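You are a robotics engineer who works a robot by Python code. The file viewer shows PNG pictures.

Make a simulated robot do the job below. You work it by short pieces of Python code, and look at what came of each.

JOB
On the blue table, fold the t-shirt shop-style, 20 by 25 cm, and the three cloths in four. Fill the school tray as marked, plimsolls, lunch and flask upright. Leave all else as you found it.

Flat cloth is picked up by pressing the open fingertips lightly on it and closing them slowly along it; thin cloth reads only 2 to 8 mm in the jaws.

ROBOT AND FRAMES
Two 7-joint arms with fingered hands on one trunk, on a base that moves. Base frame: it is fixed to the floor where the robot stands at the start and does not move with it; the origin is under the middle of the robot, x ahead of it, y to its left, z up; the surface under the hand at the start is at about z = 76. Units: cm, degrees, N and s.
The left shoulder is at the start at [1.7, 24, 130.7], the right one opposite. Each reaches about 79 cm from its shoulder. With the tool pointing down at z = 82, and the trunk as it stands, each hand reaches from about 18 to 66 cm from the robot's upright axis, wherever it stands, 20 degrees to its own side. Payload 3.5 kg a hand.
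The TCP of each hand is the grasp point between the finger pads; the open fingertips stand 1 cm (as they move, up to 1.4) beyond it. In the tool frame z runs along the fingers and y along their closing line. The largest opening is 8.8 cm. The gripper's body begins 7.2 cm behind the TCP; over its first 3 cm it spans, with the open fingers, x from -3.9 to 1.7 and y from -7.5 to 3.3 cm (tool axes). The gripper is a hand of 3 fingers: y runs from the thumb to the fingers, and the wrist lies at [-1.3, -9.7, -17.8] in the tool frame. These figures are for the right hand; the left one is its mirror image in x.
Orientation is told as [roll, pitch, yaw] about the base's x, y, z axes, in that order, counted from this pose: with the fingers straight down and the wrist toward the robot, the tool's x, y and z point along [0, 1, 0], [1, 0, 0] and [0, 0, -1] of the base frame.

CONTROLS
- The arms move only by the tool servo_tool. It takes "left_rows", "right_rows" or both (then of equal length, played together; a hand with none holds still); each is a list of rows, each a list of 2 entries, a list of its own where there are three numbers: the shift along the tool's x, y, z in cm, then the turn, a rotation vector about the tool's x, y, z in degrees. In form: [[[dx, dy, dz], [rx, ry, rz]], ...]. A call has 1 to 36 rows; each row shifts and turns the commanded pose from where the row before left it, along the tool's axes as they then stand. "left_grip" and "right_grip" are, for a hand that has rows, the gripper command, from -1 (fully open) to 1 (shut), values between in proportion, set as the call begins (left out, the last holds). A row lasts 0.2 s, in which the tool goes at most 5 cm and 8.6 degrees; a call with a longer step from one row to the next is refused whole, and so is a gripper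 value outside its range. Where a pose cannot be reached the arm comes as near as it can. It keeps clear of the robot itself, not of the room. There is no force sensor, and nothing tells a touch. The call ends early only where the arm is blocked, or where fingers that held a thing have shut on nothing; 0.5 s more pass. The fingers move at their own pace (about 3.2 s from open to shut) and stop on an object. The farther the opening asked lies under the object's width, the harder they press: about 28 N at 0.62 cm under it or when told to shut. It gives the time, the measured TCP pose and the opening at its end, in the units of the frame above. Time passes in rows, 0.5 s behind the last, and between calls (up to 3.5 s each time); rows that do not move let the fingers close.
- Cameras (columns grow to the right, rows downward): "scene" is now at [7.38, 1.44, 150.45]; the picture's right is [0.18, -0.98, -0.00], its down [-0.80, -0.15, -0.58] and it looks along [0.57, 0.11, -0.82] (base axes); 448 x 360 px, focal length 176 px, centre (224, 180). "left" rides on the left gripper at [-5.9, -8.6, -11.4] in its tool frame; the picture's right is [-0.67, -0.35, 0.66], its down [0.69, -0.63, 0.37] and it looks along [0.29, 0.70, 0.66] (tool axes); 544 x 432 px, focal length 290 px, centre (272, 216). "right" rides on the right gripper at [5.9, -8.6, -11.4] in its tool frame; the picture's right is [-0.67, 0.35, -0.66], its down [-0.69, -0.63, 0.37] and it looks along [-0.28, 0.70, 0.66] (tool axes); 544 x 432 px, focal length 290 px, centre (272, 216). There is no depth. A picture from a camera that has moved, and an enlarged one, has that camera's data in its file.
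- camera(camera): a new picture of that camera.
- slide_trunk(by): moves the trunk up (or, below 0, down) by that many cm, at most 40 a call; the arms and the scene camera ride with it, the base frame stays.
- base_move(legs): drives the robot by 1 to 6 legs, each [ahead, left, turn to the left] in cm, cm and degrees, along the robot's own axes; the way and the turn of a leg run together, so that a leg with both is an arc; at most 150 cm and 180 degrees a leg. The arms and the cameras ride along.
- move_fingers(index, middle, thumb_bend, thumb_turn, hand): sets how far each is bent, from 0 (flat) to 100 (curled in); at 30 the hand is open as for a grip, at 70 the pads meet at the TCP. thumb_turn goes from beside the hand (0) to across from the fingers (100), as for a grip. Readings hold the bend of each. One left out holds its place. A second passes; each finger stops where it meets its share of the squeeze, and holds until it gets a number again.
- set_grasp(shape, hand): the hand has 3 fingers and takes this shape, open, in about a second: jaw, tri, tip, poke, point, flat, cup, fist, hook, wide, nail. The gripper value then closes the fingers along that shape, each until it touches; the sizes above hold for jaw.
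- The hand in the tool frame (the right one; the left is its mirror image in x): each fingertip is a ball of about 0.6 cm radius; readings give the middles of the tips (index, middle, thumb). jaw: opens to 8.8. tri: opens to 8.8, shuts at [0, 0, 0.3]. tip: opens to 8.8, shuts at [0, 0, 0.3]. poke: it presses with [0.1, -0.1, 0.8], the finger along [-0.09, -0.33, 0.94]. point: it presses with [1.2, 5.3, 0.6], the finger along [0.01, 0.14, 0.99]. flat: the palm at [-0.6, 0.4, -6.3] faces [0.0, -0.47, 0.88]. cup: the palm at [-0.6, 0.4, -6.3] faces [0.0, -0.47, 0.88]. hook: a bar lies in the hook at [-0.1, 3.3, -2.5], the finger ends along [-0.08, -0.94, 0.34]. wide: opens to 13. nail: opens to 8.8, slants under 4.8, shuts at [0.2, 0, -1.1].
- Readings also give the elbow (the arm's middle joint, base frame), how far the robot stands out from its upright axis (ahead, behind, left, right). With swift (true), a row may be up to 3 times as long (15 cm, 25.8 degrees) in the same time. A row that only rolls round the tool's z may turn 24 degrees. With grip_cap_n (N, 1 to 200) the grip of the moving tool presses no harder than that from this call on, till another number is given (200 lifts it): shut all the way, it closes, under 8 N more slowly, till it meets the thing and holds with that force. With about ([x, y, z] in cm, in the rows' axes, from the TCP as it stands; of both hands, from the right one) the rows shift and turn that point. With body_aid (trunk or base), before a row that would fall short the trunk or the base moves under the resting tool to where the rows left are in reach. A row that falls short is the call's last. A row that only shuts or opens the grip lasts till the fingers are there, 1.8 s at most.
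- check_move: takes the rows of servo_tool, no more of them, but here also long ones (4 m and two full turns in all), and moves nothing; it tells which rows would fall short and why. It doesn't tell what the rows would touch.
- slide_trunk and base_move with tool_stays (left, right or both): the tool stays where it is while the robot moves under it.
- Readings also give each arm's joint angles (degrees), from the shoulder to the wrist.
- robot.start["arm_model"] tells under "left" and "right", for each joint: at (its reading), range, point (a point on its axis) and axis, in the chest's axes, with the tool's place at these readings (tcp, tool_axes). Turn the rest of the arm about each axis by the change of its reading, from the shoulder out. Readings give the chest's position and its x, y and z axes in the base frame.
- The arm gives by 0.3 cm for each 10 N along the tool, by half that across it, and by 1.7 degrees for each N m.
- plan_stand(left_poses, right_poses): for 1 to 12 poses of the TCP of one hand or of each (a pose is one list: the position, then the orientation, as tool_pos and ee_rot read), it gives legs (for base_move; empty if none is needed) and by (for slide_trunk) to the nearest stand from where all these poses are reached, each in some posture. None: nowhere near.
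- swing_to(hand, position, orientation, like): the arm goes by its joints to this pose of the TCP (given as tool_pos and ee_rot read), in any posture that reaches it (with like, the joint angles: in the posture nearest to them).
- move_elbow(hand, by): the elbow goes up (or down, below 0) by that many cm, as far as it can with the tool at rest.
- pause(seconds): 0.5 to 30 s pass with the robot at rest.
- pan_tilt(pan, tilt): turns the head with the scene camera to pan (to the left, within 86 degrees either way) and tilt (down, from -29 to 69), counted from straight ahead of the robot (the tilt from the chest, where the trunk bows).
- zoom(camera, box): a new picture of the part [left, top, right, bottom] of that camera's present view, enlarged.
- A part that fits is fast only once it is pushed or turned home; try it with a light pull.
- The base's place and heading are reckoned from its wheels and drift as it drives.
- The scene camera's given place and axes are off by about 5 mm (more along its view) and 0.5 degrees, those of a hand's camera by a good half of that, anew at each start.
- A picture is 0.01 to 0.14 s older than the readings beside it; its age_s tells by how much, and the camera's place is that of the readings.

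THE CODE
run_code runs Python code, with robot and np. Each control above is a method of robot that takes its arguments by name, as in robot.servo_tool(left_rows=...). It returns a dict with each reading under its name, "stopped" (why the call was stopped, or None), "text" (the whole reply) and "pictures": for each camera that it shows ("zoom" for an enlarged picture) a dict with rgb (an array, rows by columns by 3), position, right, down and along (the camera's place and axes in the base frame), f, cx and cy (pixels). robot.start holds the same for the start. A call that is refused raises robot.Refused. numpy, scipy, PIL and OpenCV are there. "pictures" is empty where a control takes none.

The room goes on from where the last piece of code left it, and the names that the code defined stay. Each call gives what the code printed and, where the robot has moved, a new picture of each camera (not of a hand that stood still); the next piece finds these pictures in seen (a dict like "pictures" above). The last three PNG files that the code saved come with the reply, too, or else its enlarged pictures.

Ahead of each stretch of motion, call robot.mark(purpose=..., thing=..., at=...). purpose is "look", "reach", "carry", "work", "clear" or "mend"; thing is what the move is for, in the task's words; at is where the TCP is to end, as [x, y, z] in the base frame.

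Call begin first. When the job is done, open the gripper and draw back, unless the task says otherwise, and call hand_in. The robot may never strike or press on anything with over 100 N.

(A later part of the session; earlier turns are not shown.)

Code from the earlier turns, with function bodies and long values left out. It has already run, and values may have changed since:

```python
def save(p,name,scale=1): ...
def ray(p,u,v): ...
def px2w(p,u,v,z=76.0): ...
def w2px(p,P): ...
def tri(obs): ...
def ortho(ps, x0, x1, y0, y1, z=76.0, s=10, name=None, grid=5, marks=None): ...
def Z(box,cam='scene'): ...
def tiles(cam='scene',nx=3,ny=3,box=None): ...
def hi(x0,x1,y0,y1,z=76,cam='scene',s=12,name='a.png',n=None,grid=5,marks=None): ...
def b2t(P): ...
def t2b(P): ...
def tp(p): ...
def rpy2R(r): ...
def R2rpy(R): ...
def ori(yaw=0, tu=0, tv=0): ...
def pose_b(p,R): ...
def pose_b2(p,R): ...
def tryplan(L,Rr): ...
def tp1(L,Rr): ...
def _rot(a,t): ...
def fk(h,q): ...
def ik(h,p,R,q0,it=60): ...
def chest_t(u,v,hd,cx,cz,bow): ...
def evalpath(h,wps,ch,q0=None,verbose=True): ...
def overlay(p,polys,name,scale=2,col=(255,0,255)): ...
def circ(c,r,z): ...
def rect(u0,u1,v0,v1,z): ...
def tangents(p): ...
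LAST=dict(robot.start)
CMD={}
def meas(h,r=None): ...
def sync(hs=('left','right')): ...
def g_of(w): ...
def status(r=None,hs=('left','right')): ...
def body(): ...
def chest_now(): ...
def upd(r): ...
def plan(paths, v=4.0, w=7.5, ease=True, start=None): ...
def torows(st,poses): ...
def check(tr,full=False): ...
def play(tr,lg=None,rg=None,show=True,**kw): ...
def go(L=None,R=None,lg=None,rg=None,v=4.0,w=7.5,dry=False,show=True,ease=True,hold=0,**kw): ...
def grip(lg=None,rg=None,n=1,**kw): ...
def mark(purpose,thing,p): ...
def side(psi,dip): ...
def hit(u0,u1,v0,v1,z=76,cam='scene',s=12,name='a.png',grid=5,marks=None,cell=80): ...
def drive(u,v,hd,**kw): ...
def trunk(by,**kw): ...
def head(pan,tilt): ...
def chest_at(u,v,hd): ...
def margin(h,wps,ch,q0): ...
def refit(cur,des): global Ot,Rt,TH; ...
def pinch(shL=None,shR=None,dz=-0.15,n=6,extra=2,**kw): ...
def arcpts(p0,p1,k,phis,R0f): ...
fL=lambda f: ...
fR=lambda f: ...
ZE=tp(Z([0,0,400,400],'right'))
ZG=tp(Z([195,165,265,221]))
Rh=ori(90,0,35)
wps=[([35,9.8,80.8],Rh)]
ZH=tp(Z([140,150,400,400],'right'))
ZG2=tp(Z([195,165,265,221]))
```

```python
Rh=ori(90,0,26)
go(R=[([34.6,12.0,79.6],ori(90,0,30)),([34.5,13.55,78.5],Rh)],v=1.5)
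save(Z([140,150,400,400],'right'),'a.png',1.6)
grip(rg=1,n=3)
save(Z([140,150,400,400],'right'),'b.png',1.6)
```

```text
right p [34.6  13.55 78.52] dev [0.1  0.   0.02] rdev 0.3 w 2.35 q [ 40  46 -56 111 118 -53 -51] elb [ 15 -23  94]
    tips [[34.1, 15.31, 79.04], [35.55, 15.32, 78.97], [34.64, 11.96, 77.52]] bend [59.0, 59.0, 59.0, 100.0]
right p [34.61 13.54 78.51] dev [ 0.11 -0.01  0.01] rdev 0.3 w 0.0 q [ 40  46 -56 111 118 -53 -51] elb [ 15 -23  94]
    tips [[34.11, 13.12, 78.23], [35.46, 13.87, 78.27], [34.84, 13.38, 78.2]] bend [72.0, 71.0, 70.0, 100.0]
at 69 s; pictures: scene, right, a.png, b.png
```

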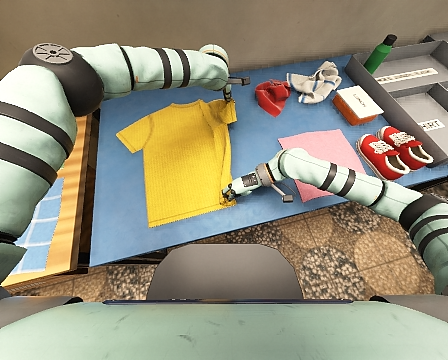

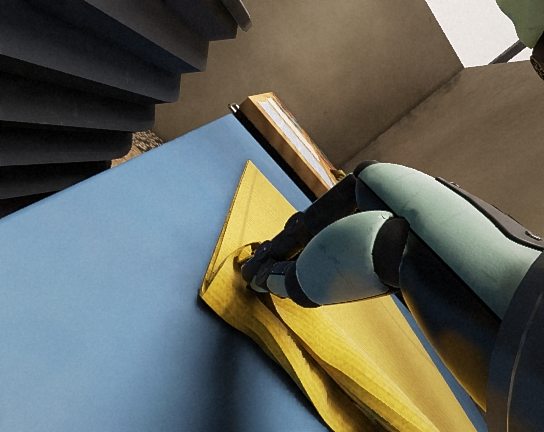

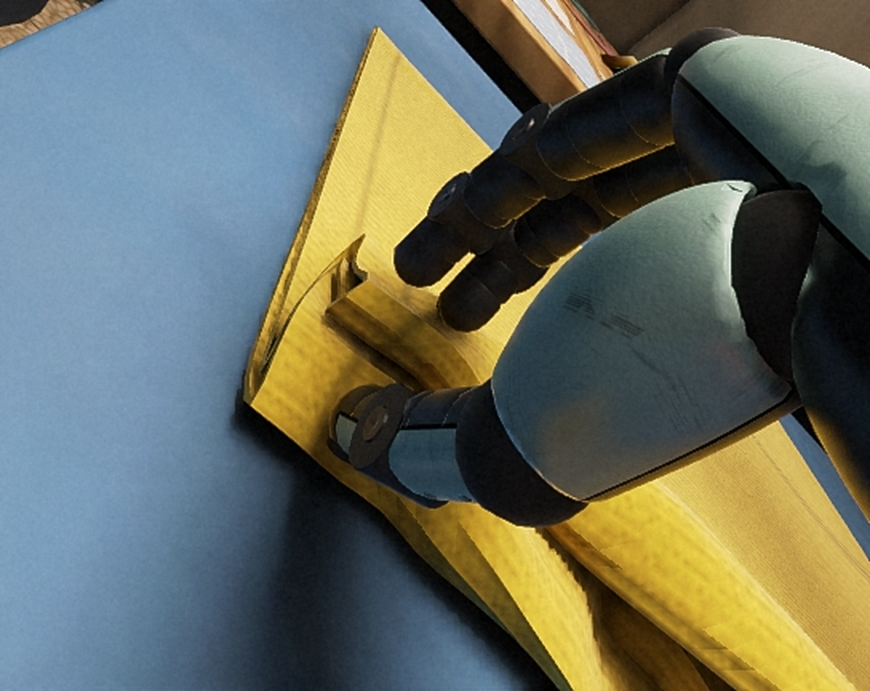

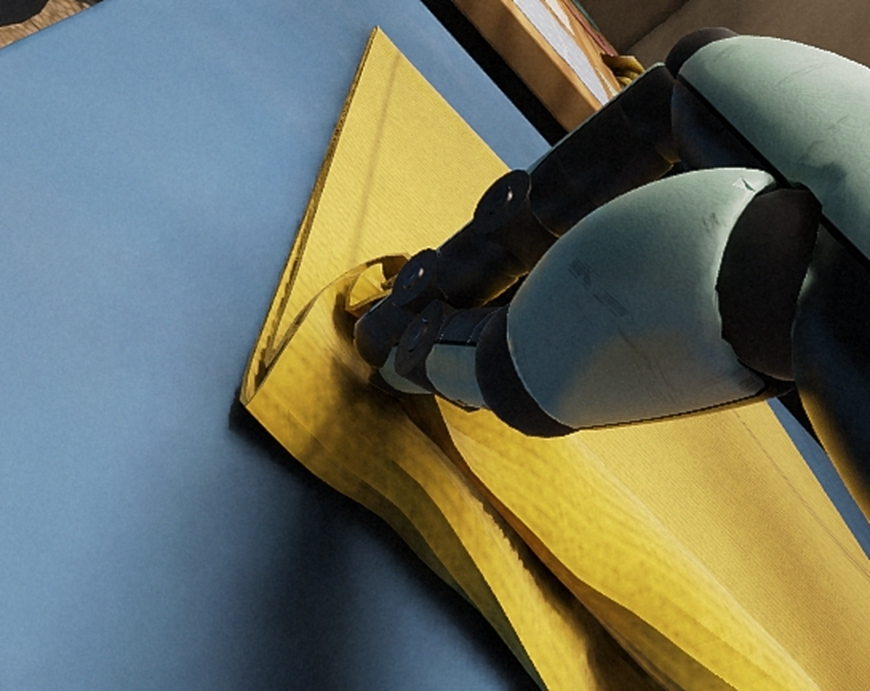

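```python
go(L=[([68,1.5,86],ori(-14,0,-16)),([68,-2.5,83.5],ori(-18,0,-18))],R=[([34.6,10.5,82],ori(90,0,26)),([34.6,5.5,81.5],ori(90,0,26))],v=2.2)
hit(25,90,-8,52,z=76.4,s=13,name='c.png');
save(Z([100,100,400,432],'right'),'a.png',1.6)
```

```text
left p [68.02 -2.46 83.52] dev [0.02 0.04 0.02] rdev 0.2 w 0.0 q [ 93  10 -90  38  75 -39  80] elb [ 43  30 108]
    tips [[68.24, -3.28, 83.37], [68.29, -1.65, 83.13], [67.31, -2.47, 83.12]] bend [68.0, 72.0, 70.0, 100.0]
right p [34.66  5.51 81.5 ] dev [0.06 0.01 0.  ] rdev 0.2 w 0.0 q [ 37  57 -47 112 133 -62 -57] elb [ 12 -27  97]
    tips [[34.16, 5.09, 81.23], [35.51, 5.84, 81.26], [34.86, 5.39, 81.12]] bend [72.0, 71.0, 70.0, 100.0]
at 72 s; pictures: scene, right, left, c.png, a.png
```

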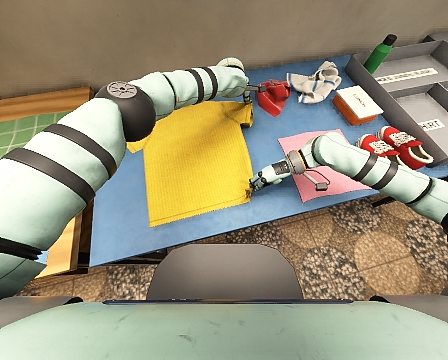

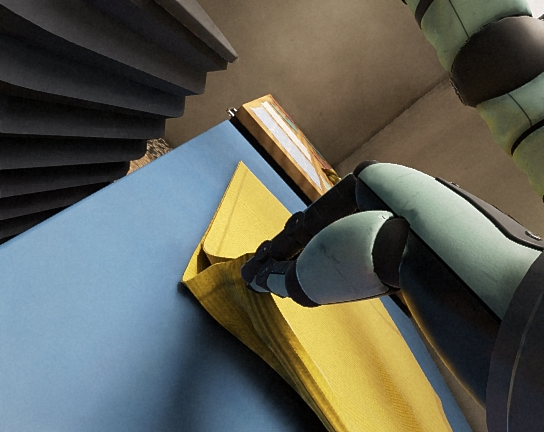

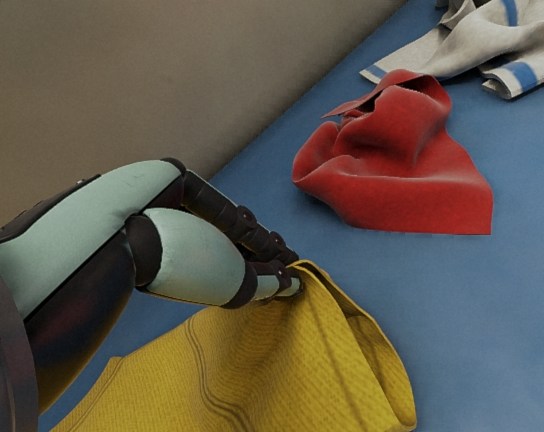

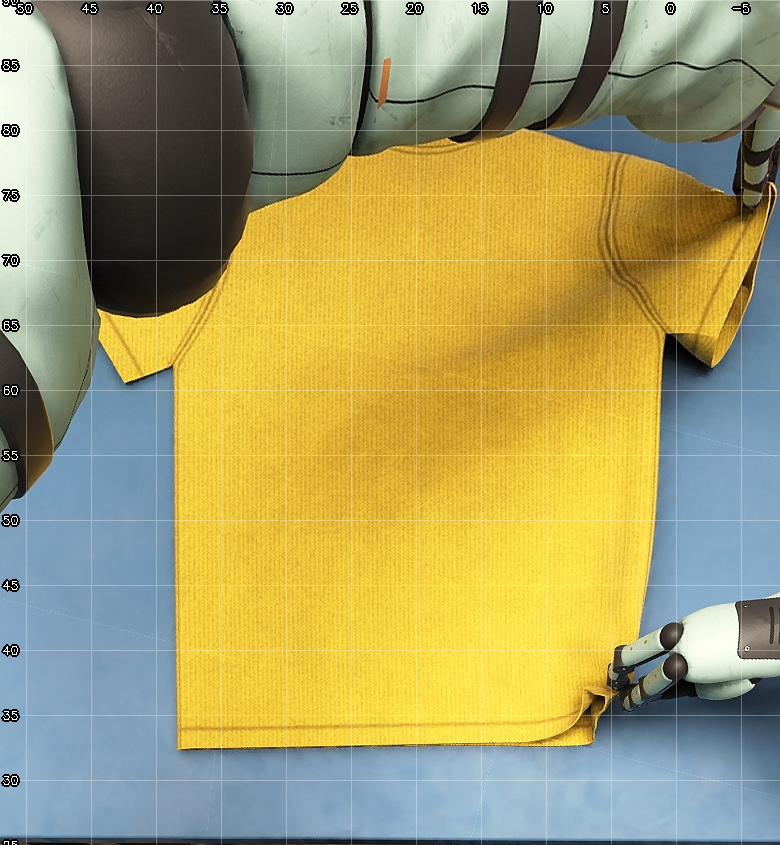

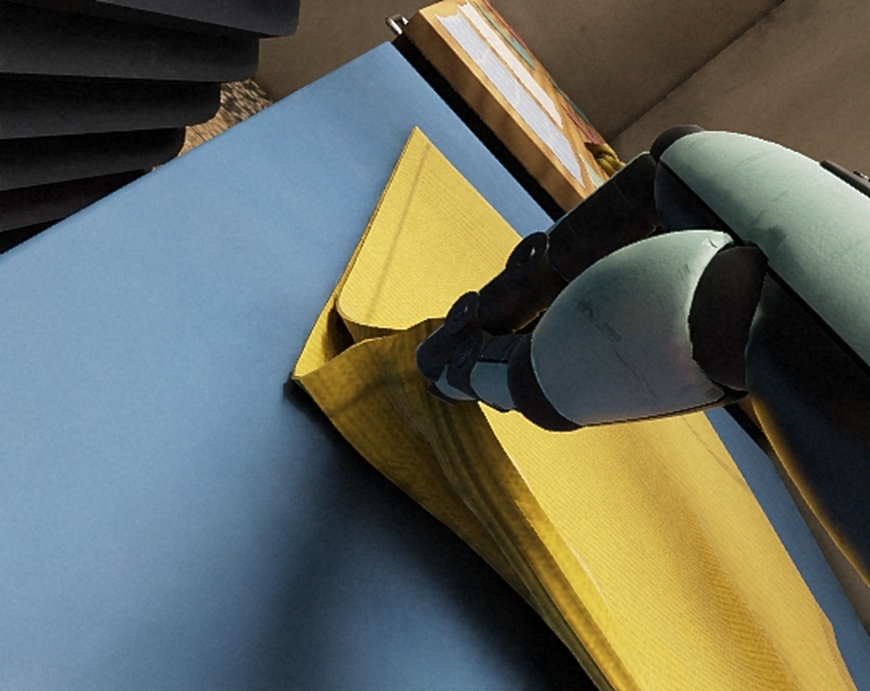

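```python
Lw=[([68,3.5,88.0],ori(-10,0,-22)),([68,10,88.6],ori(0,0,-32)),([68,15.8,85],ori(8,0,-45)),([68,20.0,79.6],ori(15,0,-58))]
Rw=[([34.6,7.5,82.6],ori(90,0,15)),([34.6,10.5,83],ori(90,0,0)),([34.6,14,81.3],ori(90,0,-17)),([34.6,16.3,78.5],ori(90,0,-33))]
go(L=Lw,R=Rw,v=2.4)
hit(25,90,-8,52,z=76.4,s=13,name='c.png');
save(Z([100,100,400,432],'right'),'a.png',1.6)
```

```text
left p [68.03 19.89 79.67] dev [ 0.03 -0.11  0.07] rdev 0.2 w 0.0 q [ 63  52 -74  82  34 -20 136] elb [ 42  56 102]
    tips [[68.62, 19.29, 79.88], [67.78, 20.26, 78.85], [67.36, 19.48, 79.65]] bend [68.0, 72.0, 70.0, 100.0]
right p [34.71 16.29 78.52] dev [ 0.11 -0.01  0.02] rdev 0.3 w 0.0 q [ 83  23 -87 109  98 -90  27] elb [ 33 -10 105]
    tips [[34.09, 15.95, 78.5], [35.67, 16.21, 78.02], [34.84, 16.7, 78.51]] bend [72.0, 71.0, 74.0, 100.0]
at 76 s; pictures: scene, right, left, c.png, a.png
```

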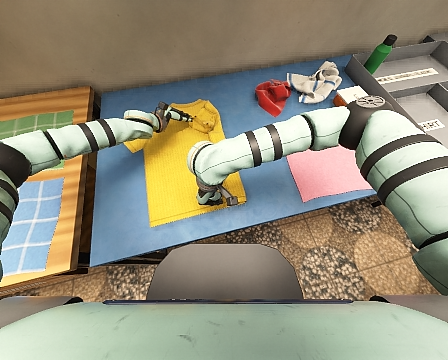

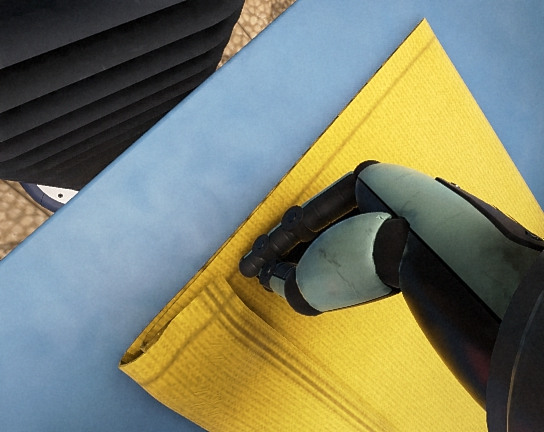

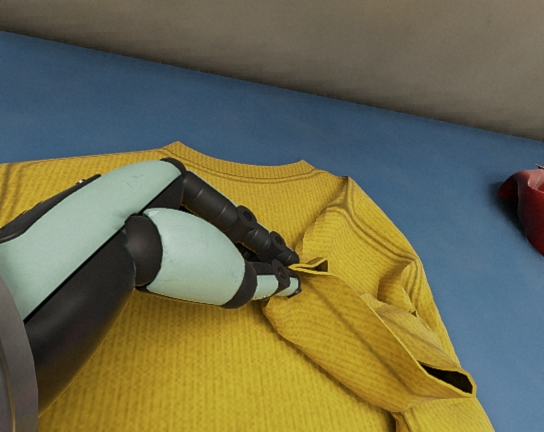

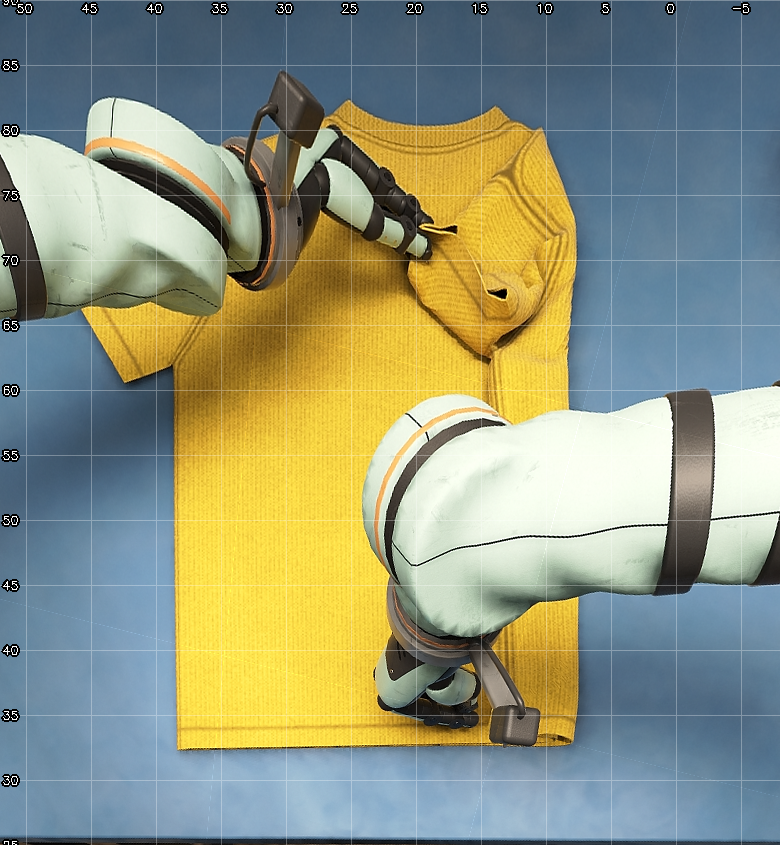

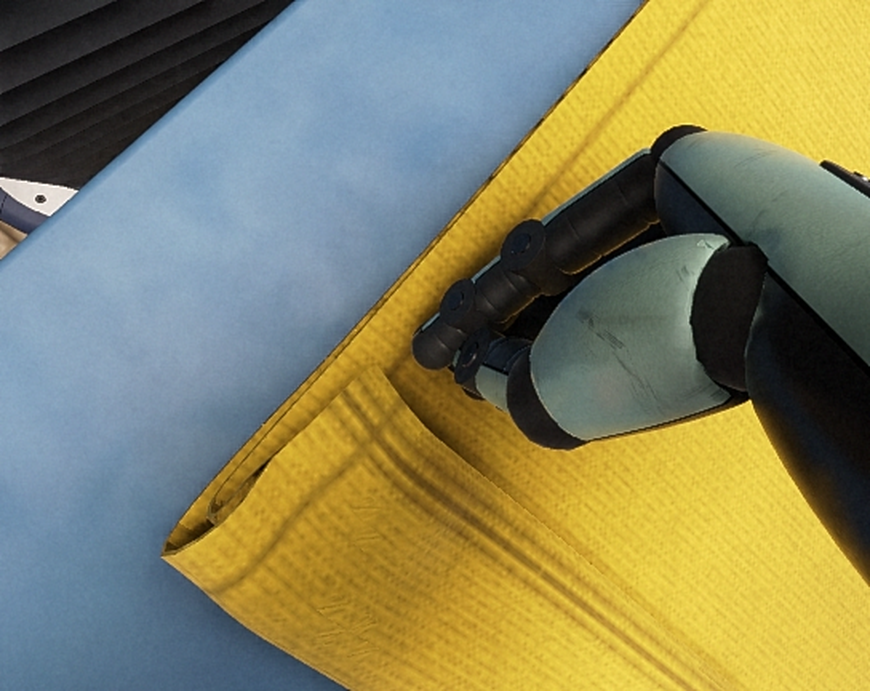

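```python
go(L=[([68,22.3,80.6],ori(18,0,-60)),([67.8,24.3,79.8],ori(20,0,-64))],R=[([34.8,18,81],ori(90,0,-20)),([35,22,85],ori(90,0,0))],v=[1.3,2],rg=g_of(3.4))
hit(25,90,-8,52,z=76.4,s=13,name='c.png');
save(Z([200,120,544,432],'left'),'a.png',1.6)
```

```text
left p [67.84 24.26 79.88] dev [ 0.04 -0.04  0.08] rdev 0.2 w 0.0 q [ 60  58 -74  84  37 -10 135] elb [ 41  59 103]
    tips [[68.47, 23.7, 80.1], [67.53, 24.4, 78.96], [67.3, 23.93, 79.94]] bend [68.0, 72.0, 70.0, 100.0]
right p [35.09 22.01 85.01] dev [0.09 0.01 0.01] rdev 0.3 w 3.24 q [ 71  32 -69 118  93 -69  10] elb [ 29 -16 101]
    tips [[34.64, 24.3, 84.71], [35.95, 24.29, 84.73], [35.21, 19.66, 84.73]] bend [55.0, 55.0, 56.0, 100.0]
at 78 s; pictures: scene, right, left, c.png, a.png
```

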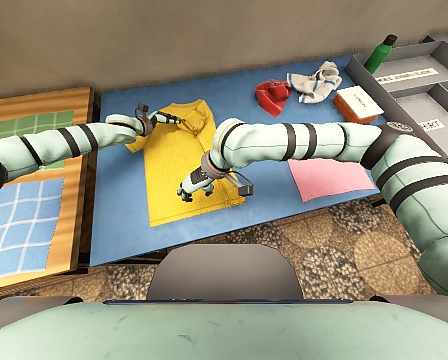

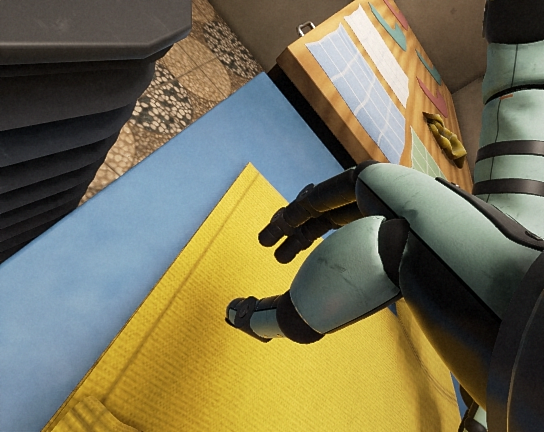

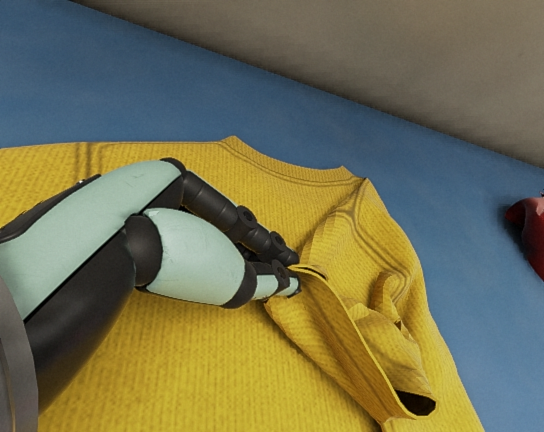

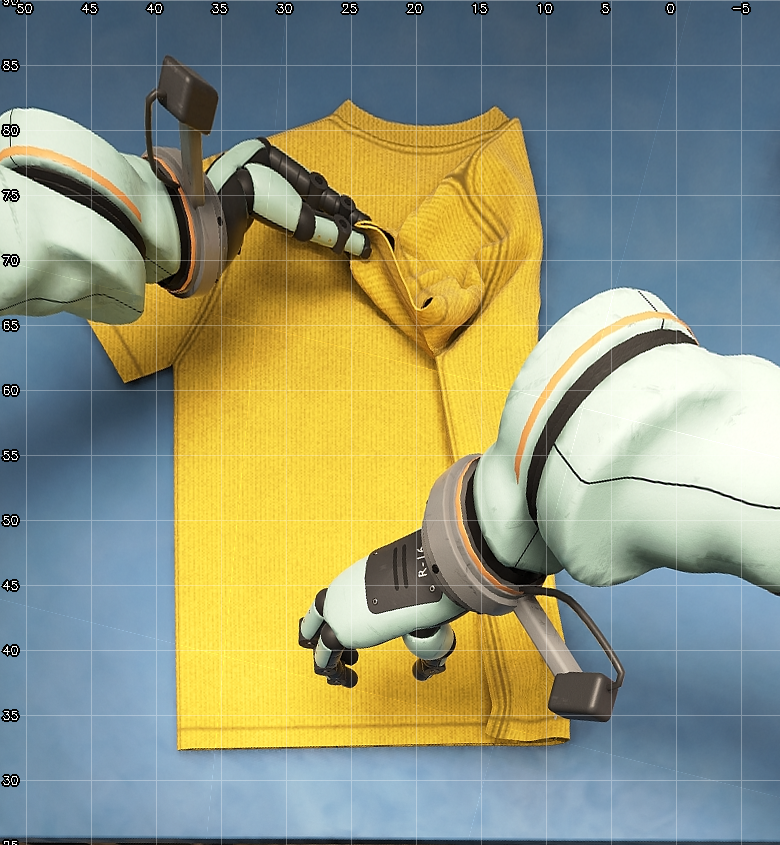

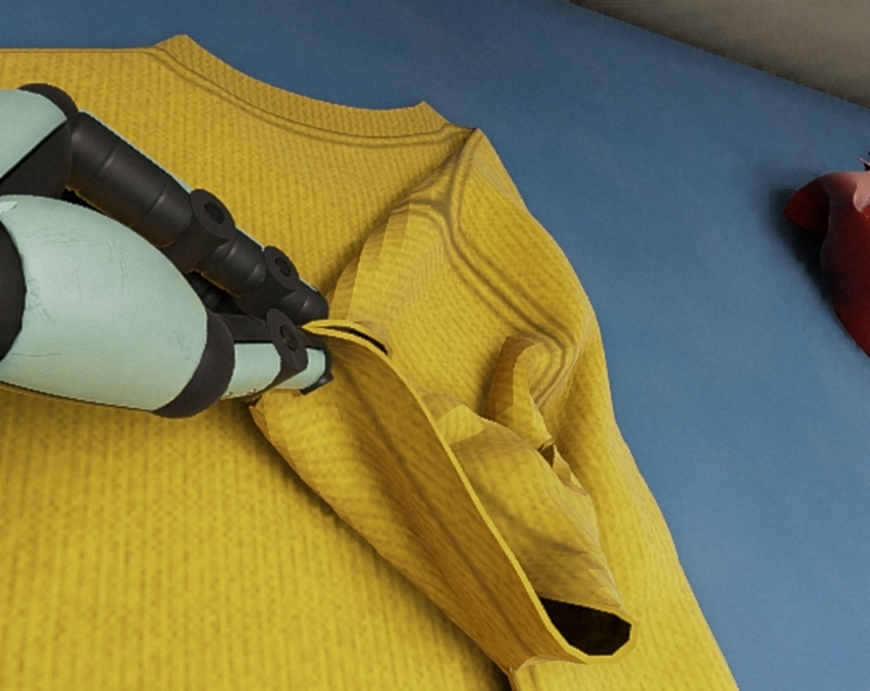

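```python
pl,Rl=CMD['left']
tr=plan({'left':[(pl+[0,3,1.0],Rl),([67,37,86],ori(25,0,-20)),([68.6,44.8,80.5],ori(32))],'right':[([35,25,85],ori(90)),([34.5,31,84],ori(90)),([34.2,36.4,80],ori(90))]},v=[1.5,4,3])
tr={h:[CMD[h]]*4+tr[h] for h in tr}
mark('reach','t-shirt',[68.6,44.8,77])
if check(tr): play(tr,lg=g_of(3.8),rg=g_of(3.0))
hit(25,90,-2,58,z=76.4,s=13,name='c.png');
hit(56,80,30,54,z=76.4,cam='left',s=30,name='a.png',grid=2)
hit(26,48,24,46,z=76.4,cam='right',s=30,name='b.png',grid=2);
```

```text
left p [68.62 44.74 80.51] dev [ 0.02 -0.06  0.01] rdev 0.2 w 3.86 q [  95   65 -115   91   74  -67  132] elb [ 44  57 116]
    tips [[71.05, 45.65, 80.23], [70.31, 46.84, 80.17], [66.37, 43.31, 80.18]] bend [52.0, 53.0, 53.0, 100.0]
right p [34.3  36.43 80.01] dev [0.1  0.03 0.01] rdev 0.3 w 2.89 q [ 72   4 -76  94  80 -66  15] elb [31 -2 98]
    tips [[33.87, 38.53, 79.68], [35.2, 38.48, 79.8], [34.31, 34.26, 79.75]] bend [57.0, 56.0, 57.0, 100.0]
at 83 s; pictures: scene, right, left, c.png, a.png, b.png
```

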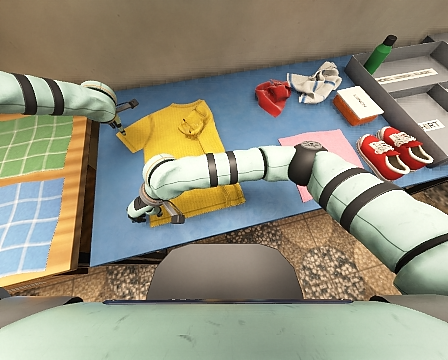

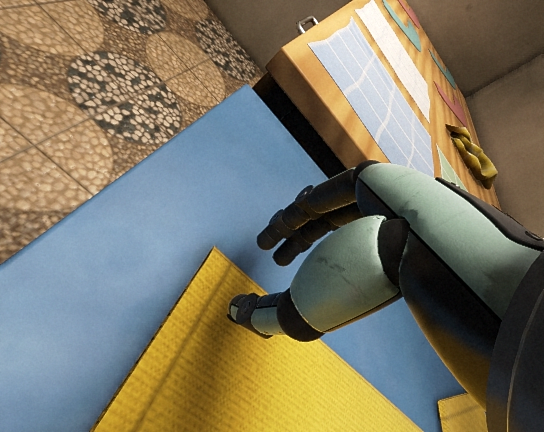

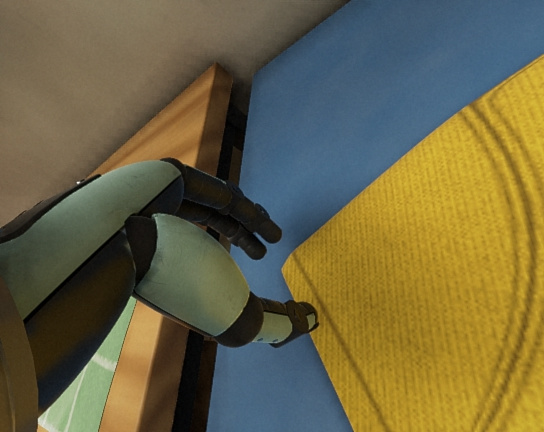

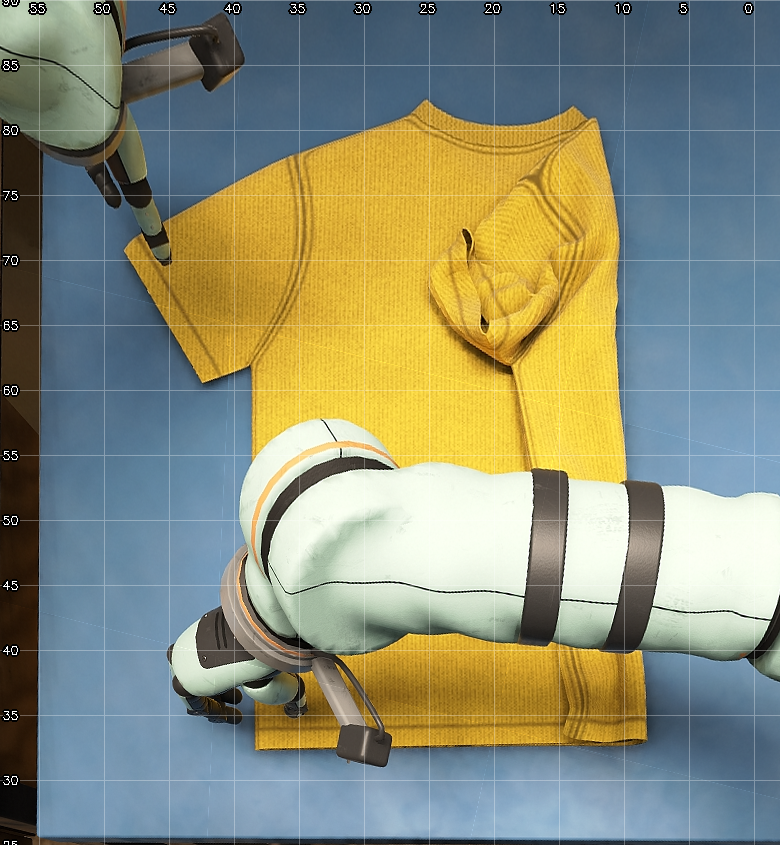

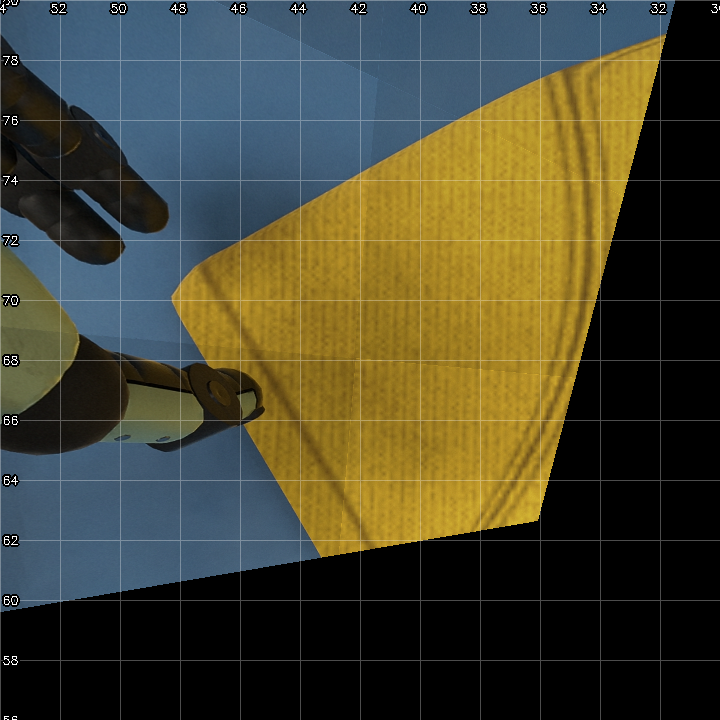

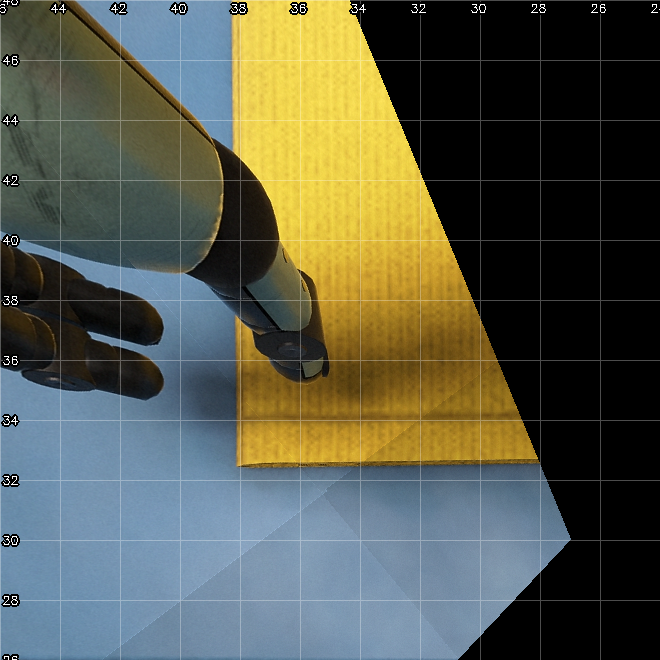

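```python
RL=ori(32);RR=ori(90)
gL=np.array([68.6,45.2,0]);gR=np.array([34.0,35.95,0])
go(L=[(gL+[0,0,78.0],RL),(gL+[0,0,77.0],RL)],R=[(gR+[0,0,78.0],RR),(gR+[0,0,76.95],RR)],v=[2,0.7])
mark('work','t-shirt',[67.3,22,78.5])
pinch(-1.4,-1.3)
save(Z([170,190,370,370],'right'),'a.png',1.5);save(Z([180,190,400,380],'left'),'b.png',1.5)
```

```text
left p [68.6  45.13 77.13] dev [-0.   -0.07  0.13] rdev 0.2 w 3.86 q [  91   63 -115   87   70  -64  133] elb [ 44  56 114]
    tips [[71.02, 46.05, 76.85], [70.29, 47.24, 76.79], [66.34, 43.71, 76.8]] bend [52.0, 53.0, 53.0, 100.0]
right p [34.09 35.98 77.15] dev [0.09 0.03 0.2 ] rdev 0.2 w 2.89 q [ 69   4 -78  92  77 -64  12] elb [30 -2 96]
    tips [[33.66, 38.09, 76.81], [34.99, 38.03, 76.93], [34.1, 33.81, 76.9]] bend [57.0, 56.0, 57.0, 100.0]
left p [67.48 44.34 77.18] dev [ 0.07 -0.12  0.33] rdev 0.2 w 0.0 q [  92   62 -116   90   69  -65  136] elb [ 44  56 115]
    tips [[68.02, 43.92, 76.9], [67.19, 45.35, 76.72], [66.6, 43.73, 76.78]] bend [70.0, 71.0, 70.0, 100.0]
right p [34.08 34.63 77.11] dev [ 0.08 -0.02  0.31] rdev 0.3 w 0.0 q [ 68   7 -78  95  77 -64  11] elb [30 -3 96]
    tips [[33.59, 34.96, 76.75], [35.05, 35.11, 76.82], [34.1, 33.74, 76.98]] bend [70.0, 71.0, 68.0, 100.0]
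at 86 s; pictures: scene, right, left, a.png, b.png
```

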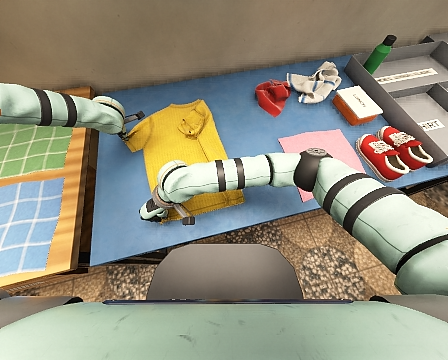

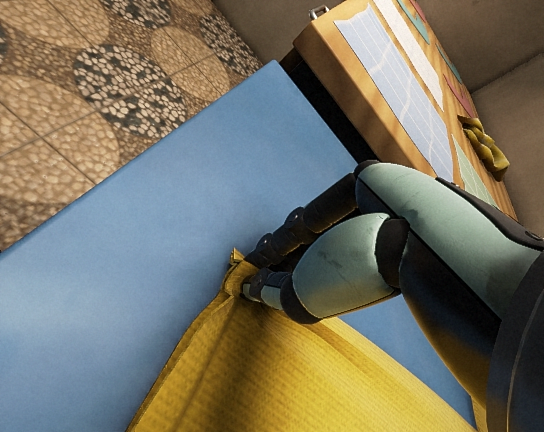

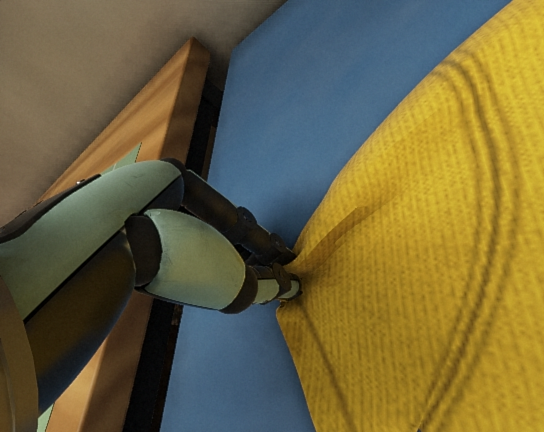

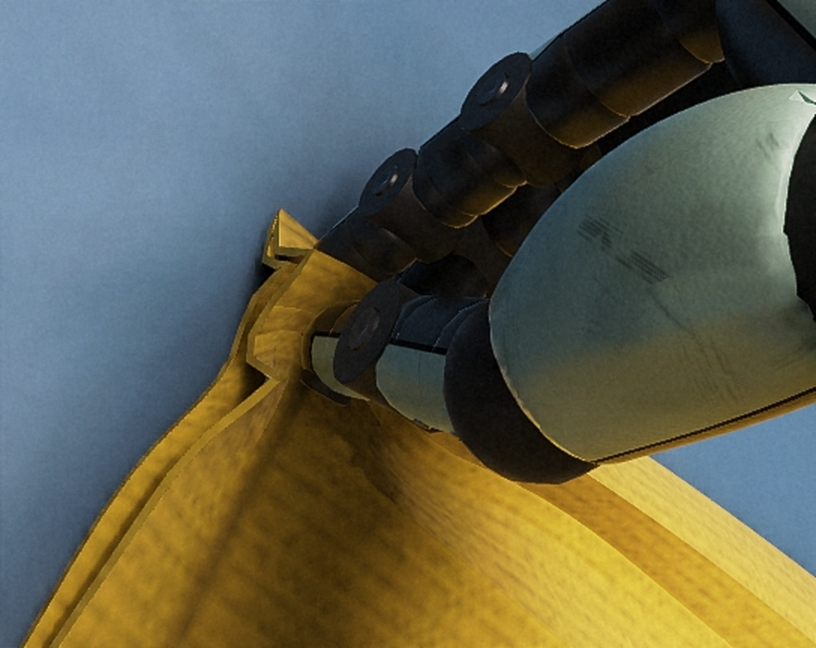

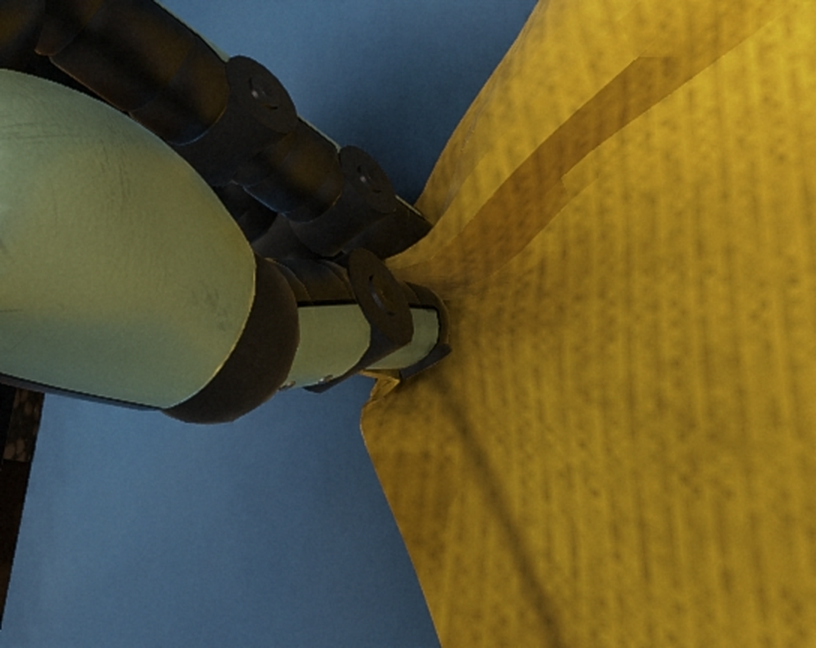

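```python
Lw=[([67.4,42,83.7],ori(24,0,4)),([67.4,36.7,88],ori(12,0,12)),([67.4,30.5,88.8],ori(0,0,20)),([67.4,25.6,85.8],ori(-12,0,28)),([67.4,23.2,82],ori(-22,0,35)),([67.4,22.6,80.3],ori(-26,0,38))]
Rw=[([34,33.8,79.8],ori(90,0,5)),([34,31.7,81.9],ori(90,0,14)),([34,29,82.6],ori(90,0,25)),([34,26.4,81.7],ori(90,0,36)),([34,24.9,79.9],ori(90,0,45)),([34,24.5,78.9],ori(90,0,50))]
go(L=Lw,R=Rw,v=2.5)
hit(25,90,-2,58,z=76.4,s=13,name='c.png');
save(Z([100,150,400,432],'right'),'a.png',1.5);save(Z([180,150,500,432],'left'),'b.png',1.5)
```

```text
left p [67.49 22.56 80.38] dev [ 0.09 -0.04  0.08] rdev 0.3 w 0.0 q [  98   27 -110   64   90  -79   71] elb [ 46  37 112]
    tips [[67.45, 22.27, 79.73], [68.03, 23.25, 80.53], [66.79, 23.01, 80.36]] bend [70.0, 71.0, 70.0, 100.0]
right p [34.04 24.43 78.9 ] dev [ 0.04 -0.07 -0.  ] rdev 0.2 w 0.0 q [ 30  26 -52  98 132 -53 -74] elb [ 14 -14  86]
    tips [[33.55, 24.91, 78.91], [34.87, 24.98, 78.96], [34.01, 24.06, 78.19]] bend [69.0, 70.0, 68.0, 100.0]
at 91 s; pictures: scene, right, left, c.png, a.png, b.png
```

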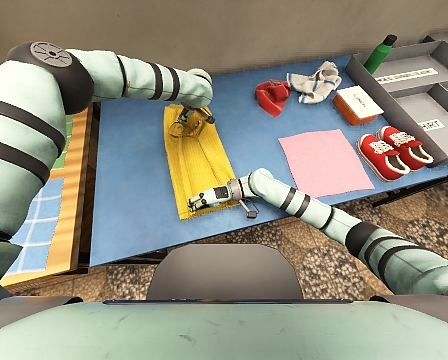

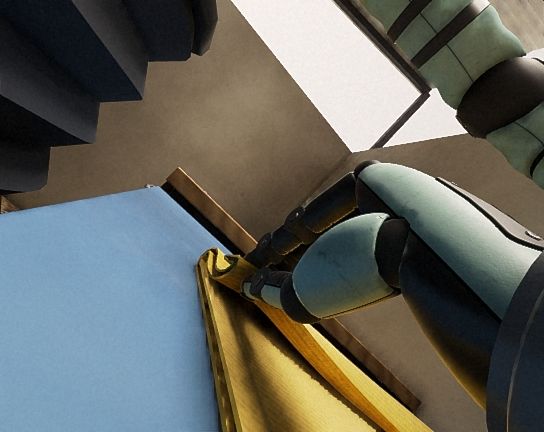

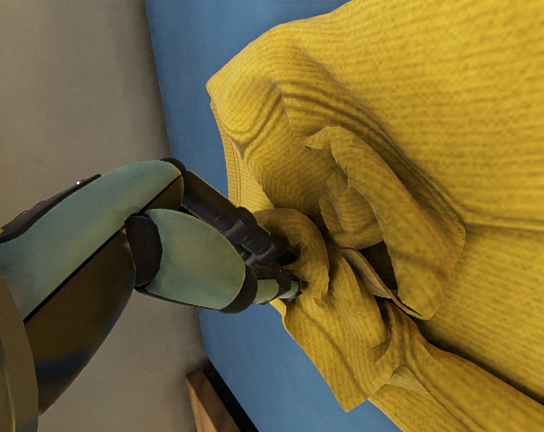

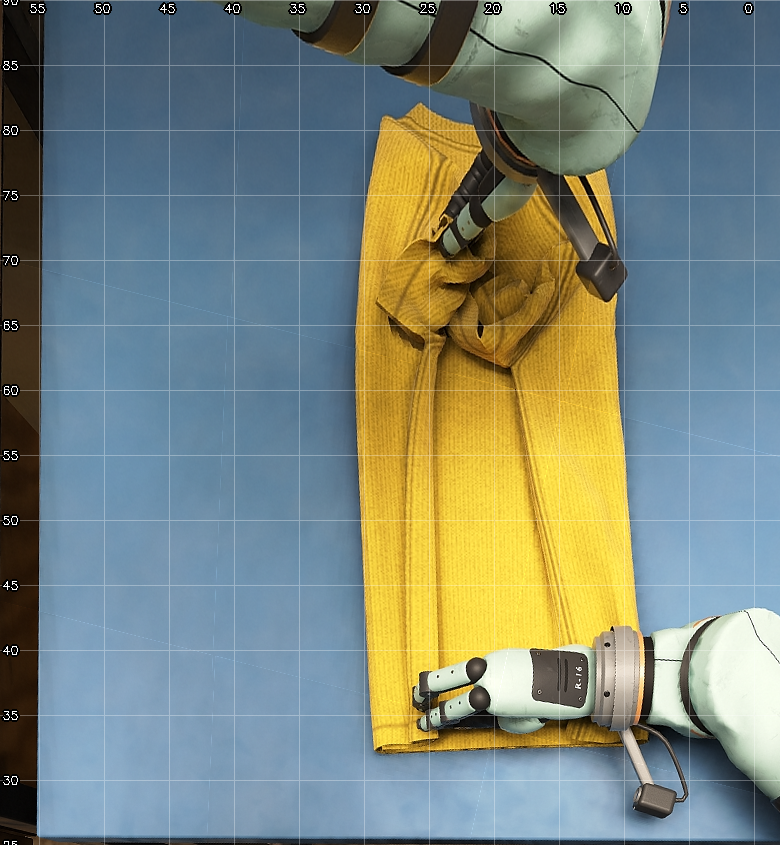

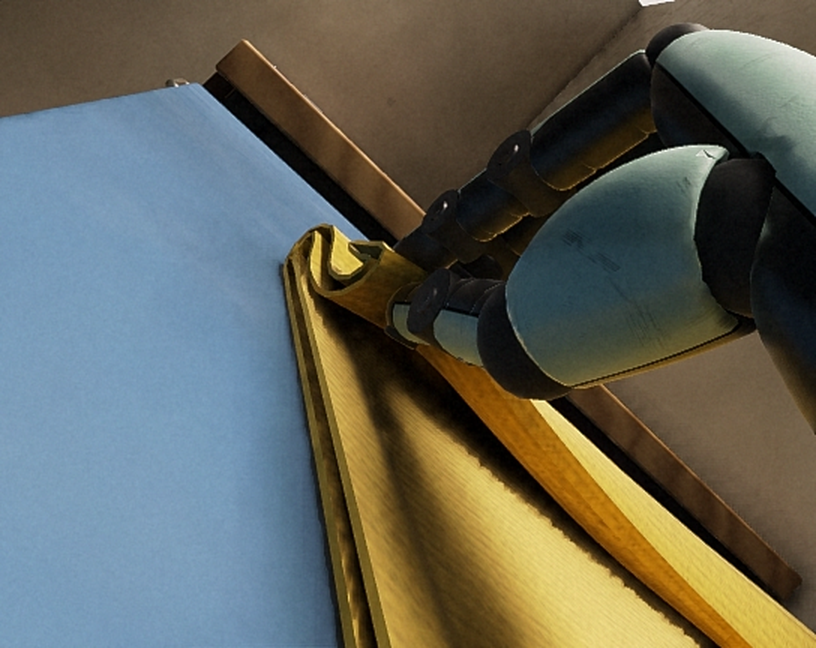

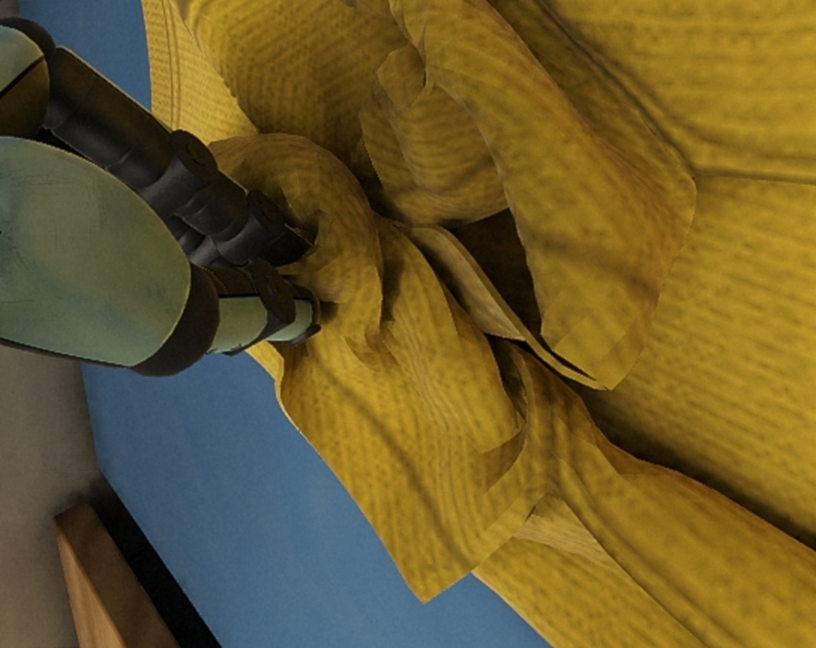

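```python
go(L=[([66.8,21.3,80.2],ori(-26,0,42))],R=[([34,23.0,78.5],ori(90,0,50))],v=1,show=False)
mark('clear','t-shirt',[60,22,88])
pl,Rl=CMD['left'];pr,Rr=CMD['right']
tr=plan({'left':[(pl+[0,-1.5,1.0],Rl),(pl+[-1,-2.5,4],ori(-26,0,35)),([56,30,88],ori(-15,0,10))],'right':[(pr+[0,-3,0],Rr),(pr+[0,-6,0.6],Rr),([38,9,84],ori(60,0,25))]},v=[1.2,1.8,4])
tr={h:[CMD[h]]*4+tr[h] for h in tr}
if check(tr): play(tr,lg=g_of(3.8),rg=g_of(1.6))
hit(25,90,-2,58,z=76.4,s=13,name='c.png');
save(Z([135,85,260,185]),'a.png',2)
```

```text
left p [56.01 29.99 88.09] dev [ 0.01 -0.01  0.09] rdev 0.3 w 3.94 q [ 107   65 -111  122   71  -75  113] elb [ 44  55 122]
    tips [[58.36, 28.91, 87.6], [58.68, 30.46, 87.92], [53.5, 30.67, 87.96]] bend [52.0, 53.0, 51.0, 100.0]
right p [38.12  9.   84.02] dev [0.12 0.   0.02] rdev 0.3 w 1.59 q [ 50  61 -61 122 100 -32 -12] elb [ 16 -28 101]
    tips [[38.38, 10.46, 84.4], [39.67, 9.83, 84.03], [37.41, 7.91, 83.19]] bend [63.0, 63.0, 63.0, 100.0]
at 97 s; pictures: scene, right, left, c.png, a.png
```

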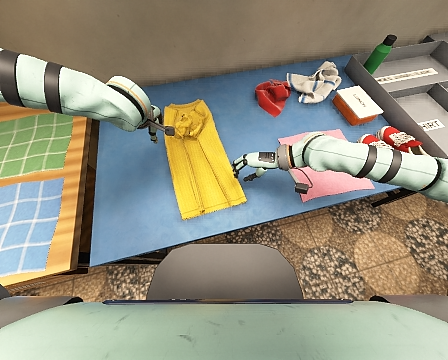

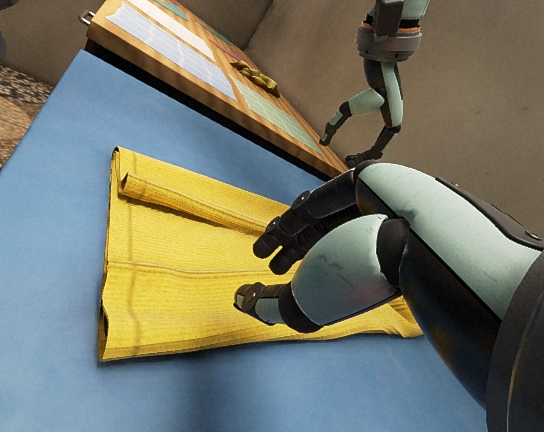

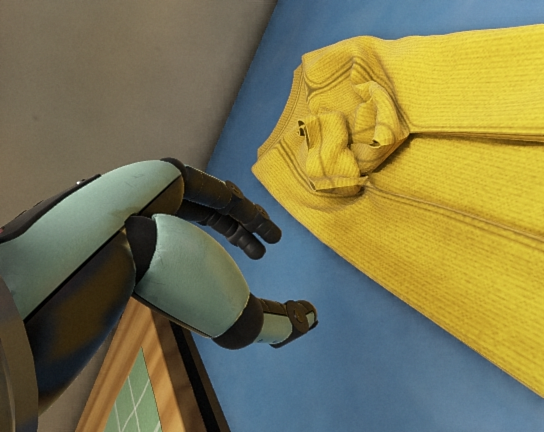

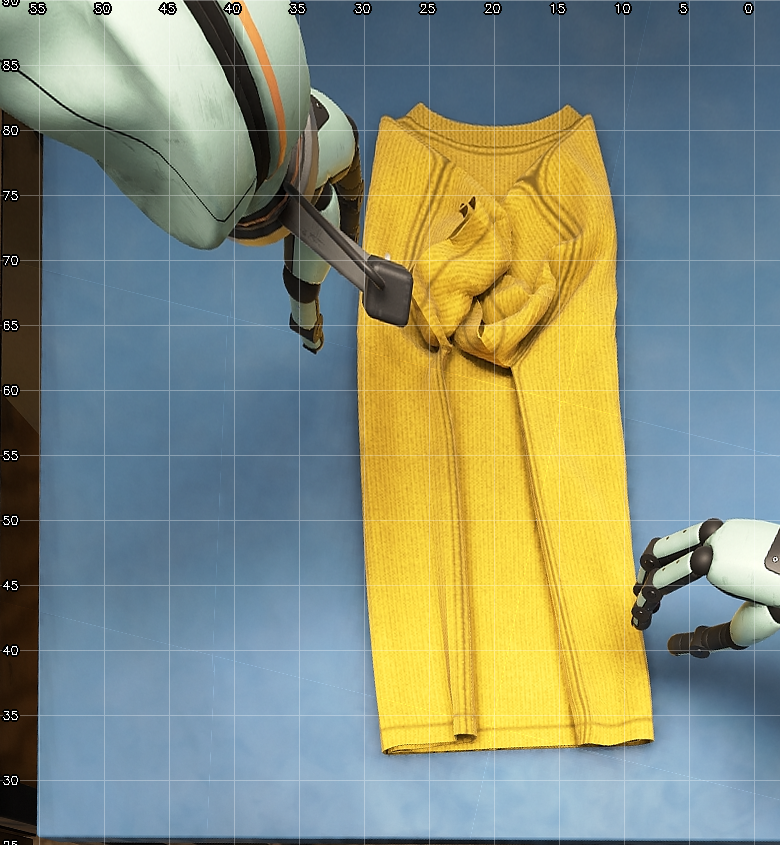

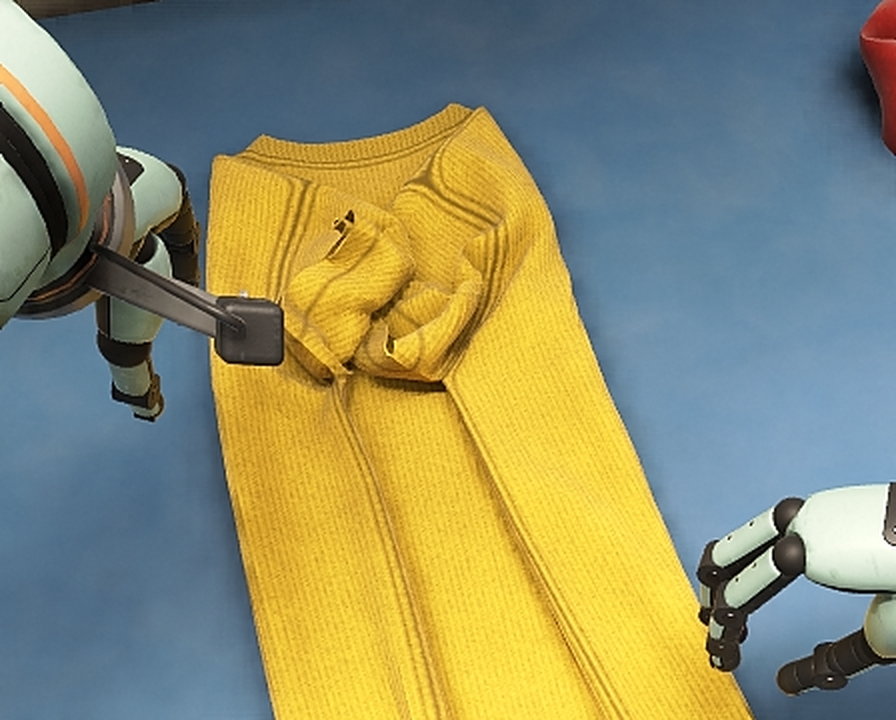

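```python
ZA=tp(Z([160,95,222,145])); ZD=tp(Z([240,20,450,210],'left'))
save(ZA,'a.png',2);save(ZD,'b.png',2)
hit(28,44,3,33,z=76.5,cam='right',s=28,name='c.png',grid=2);
```

```text
at 97 s; pictures: a.png, b.png, c.png
```

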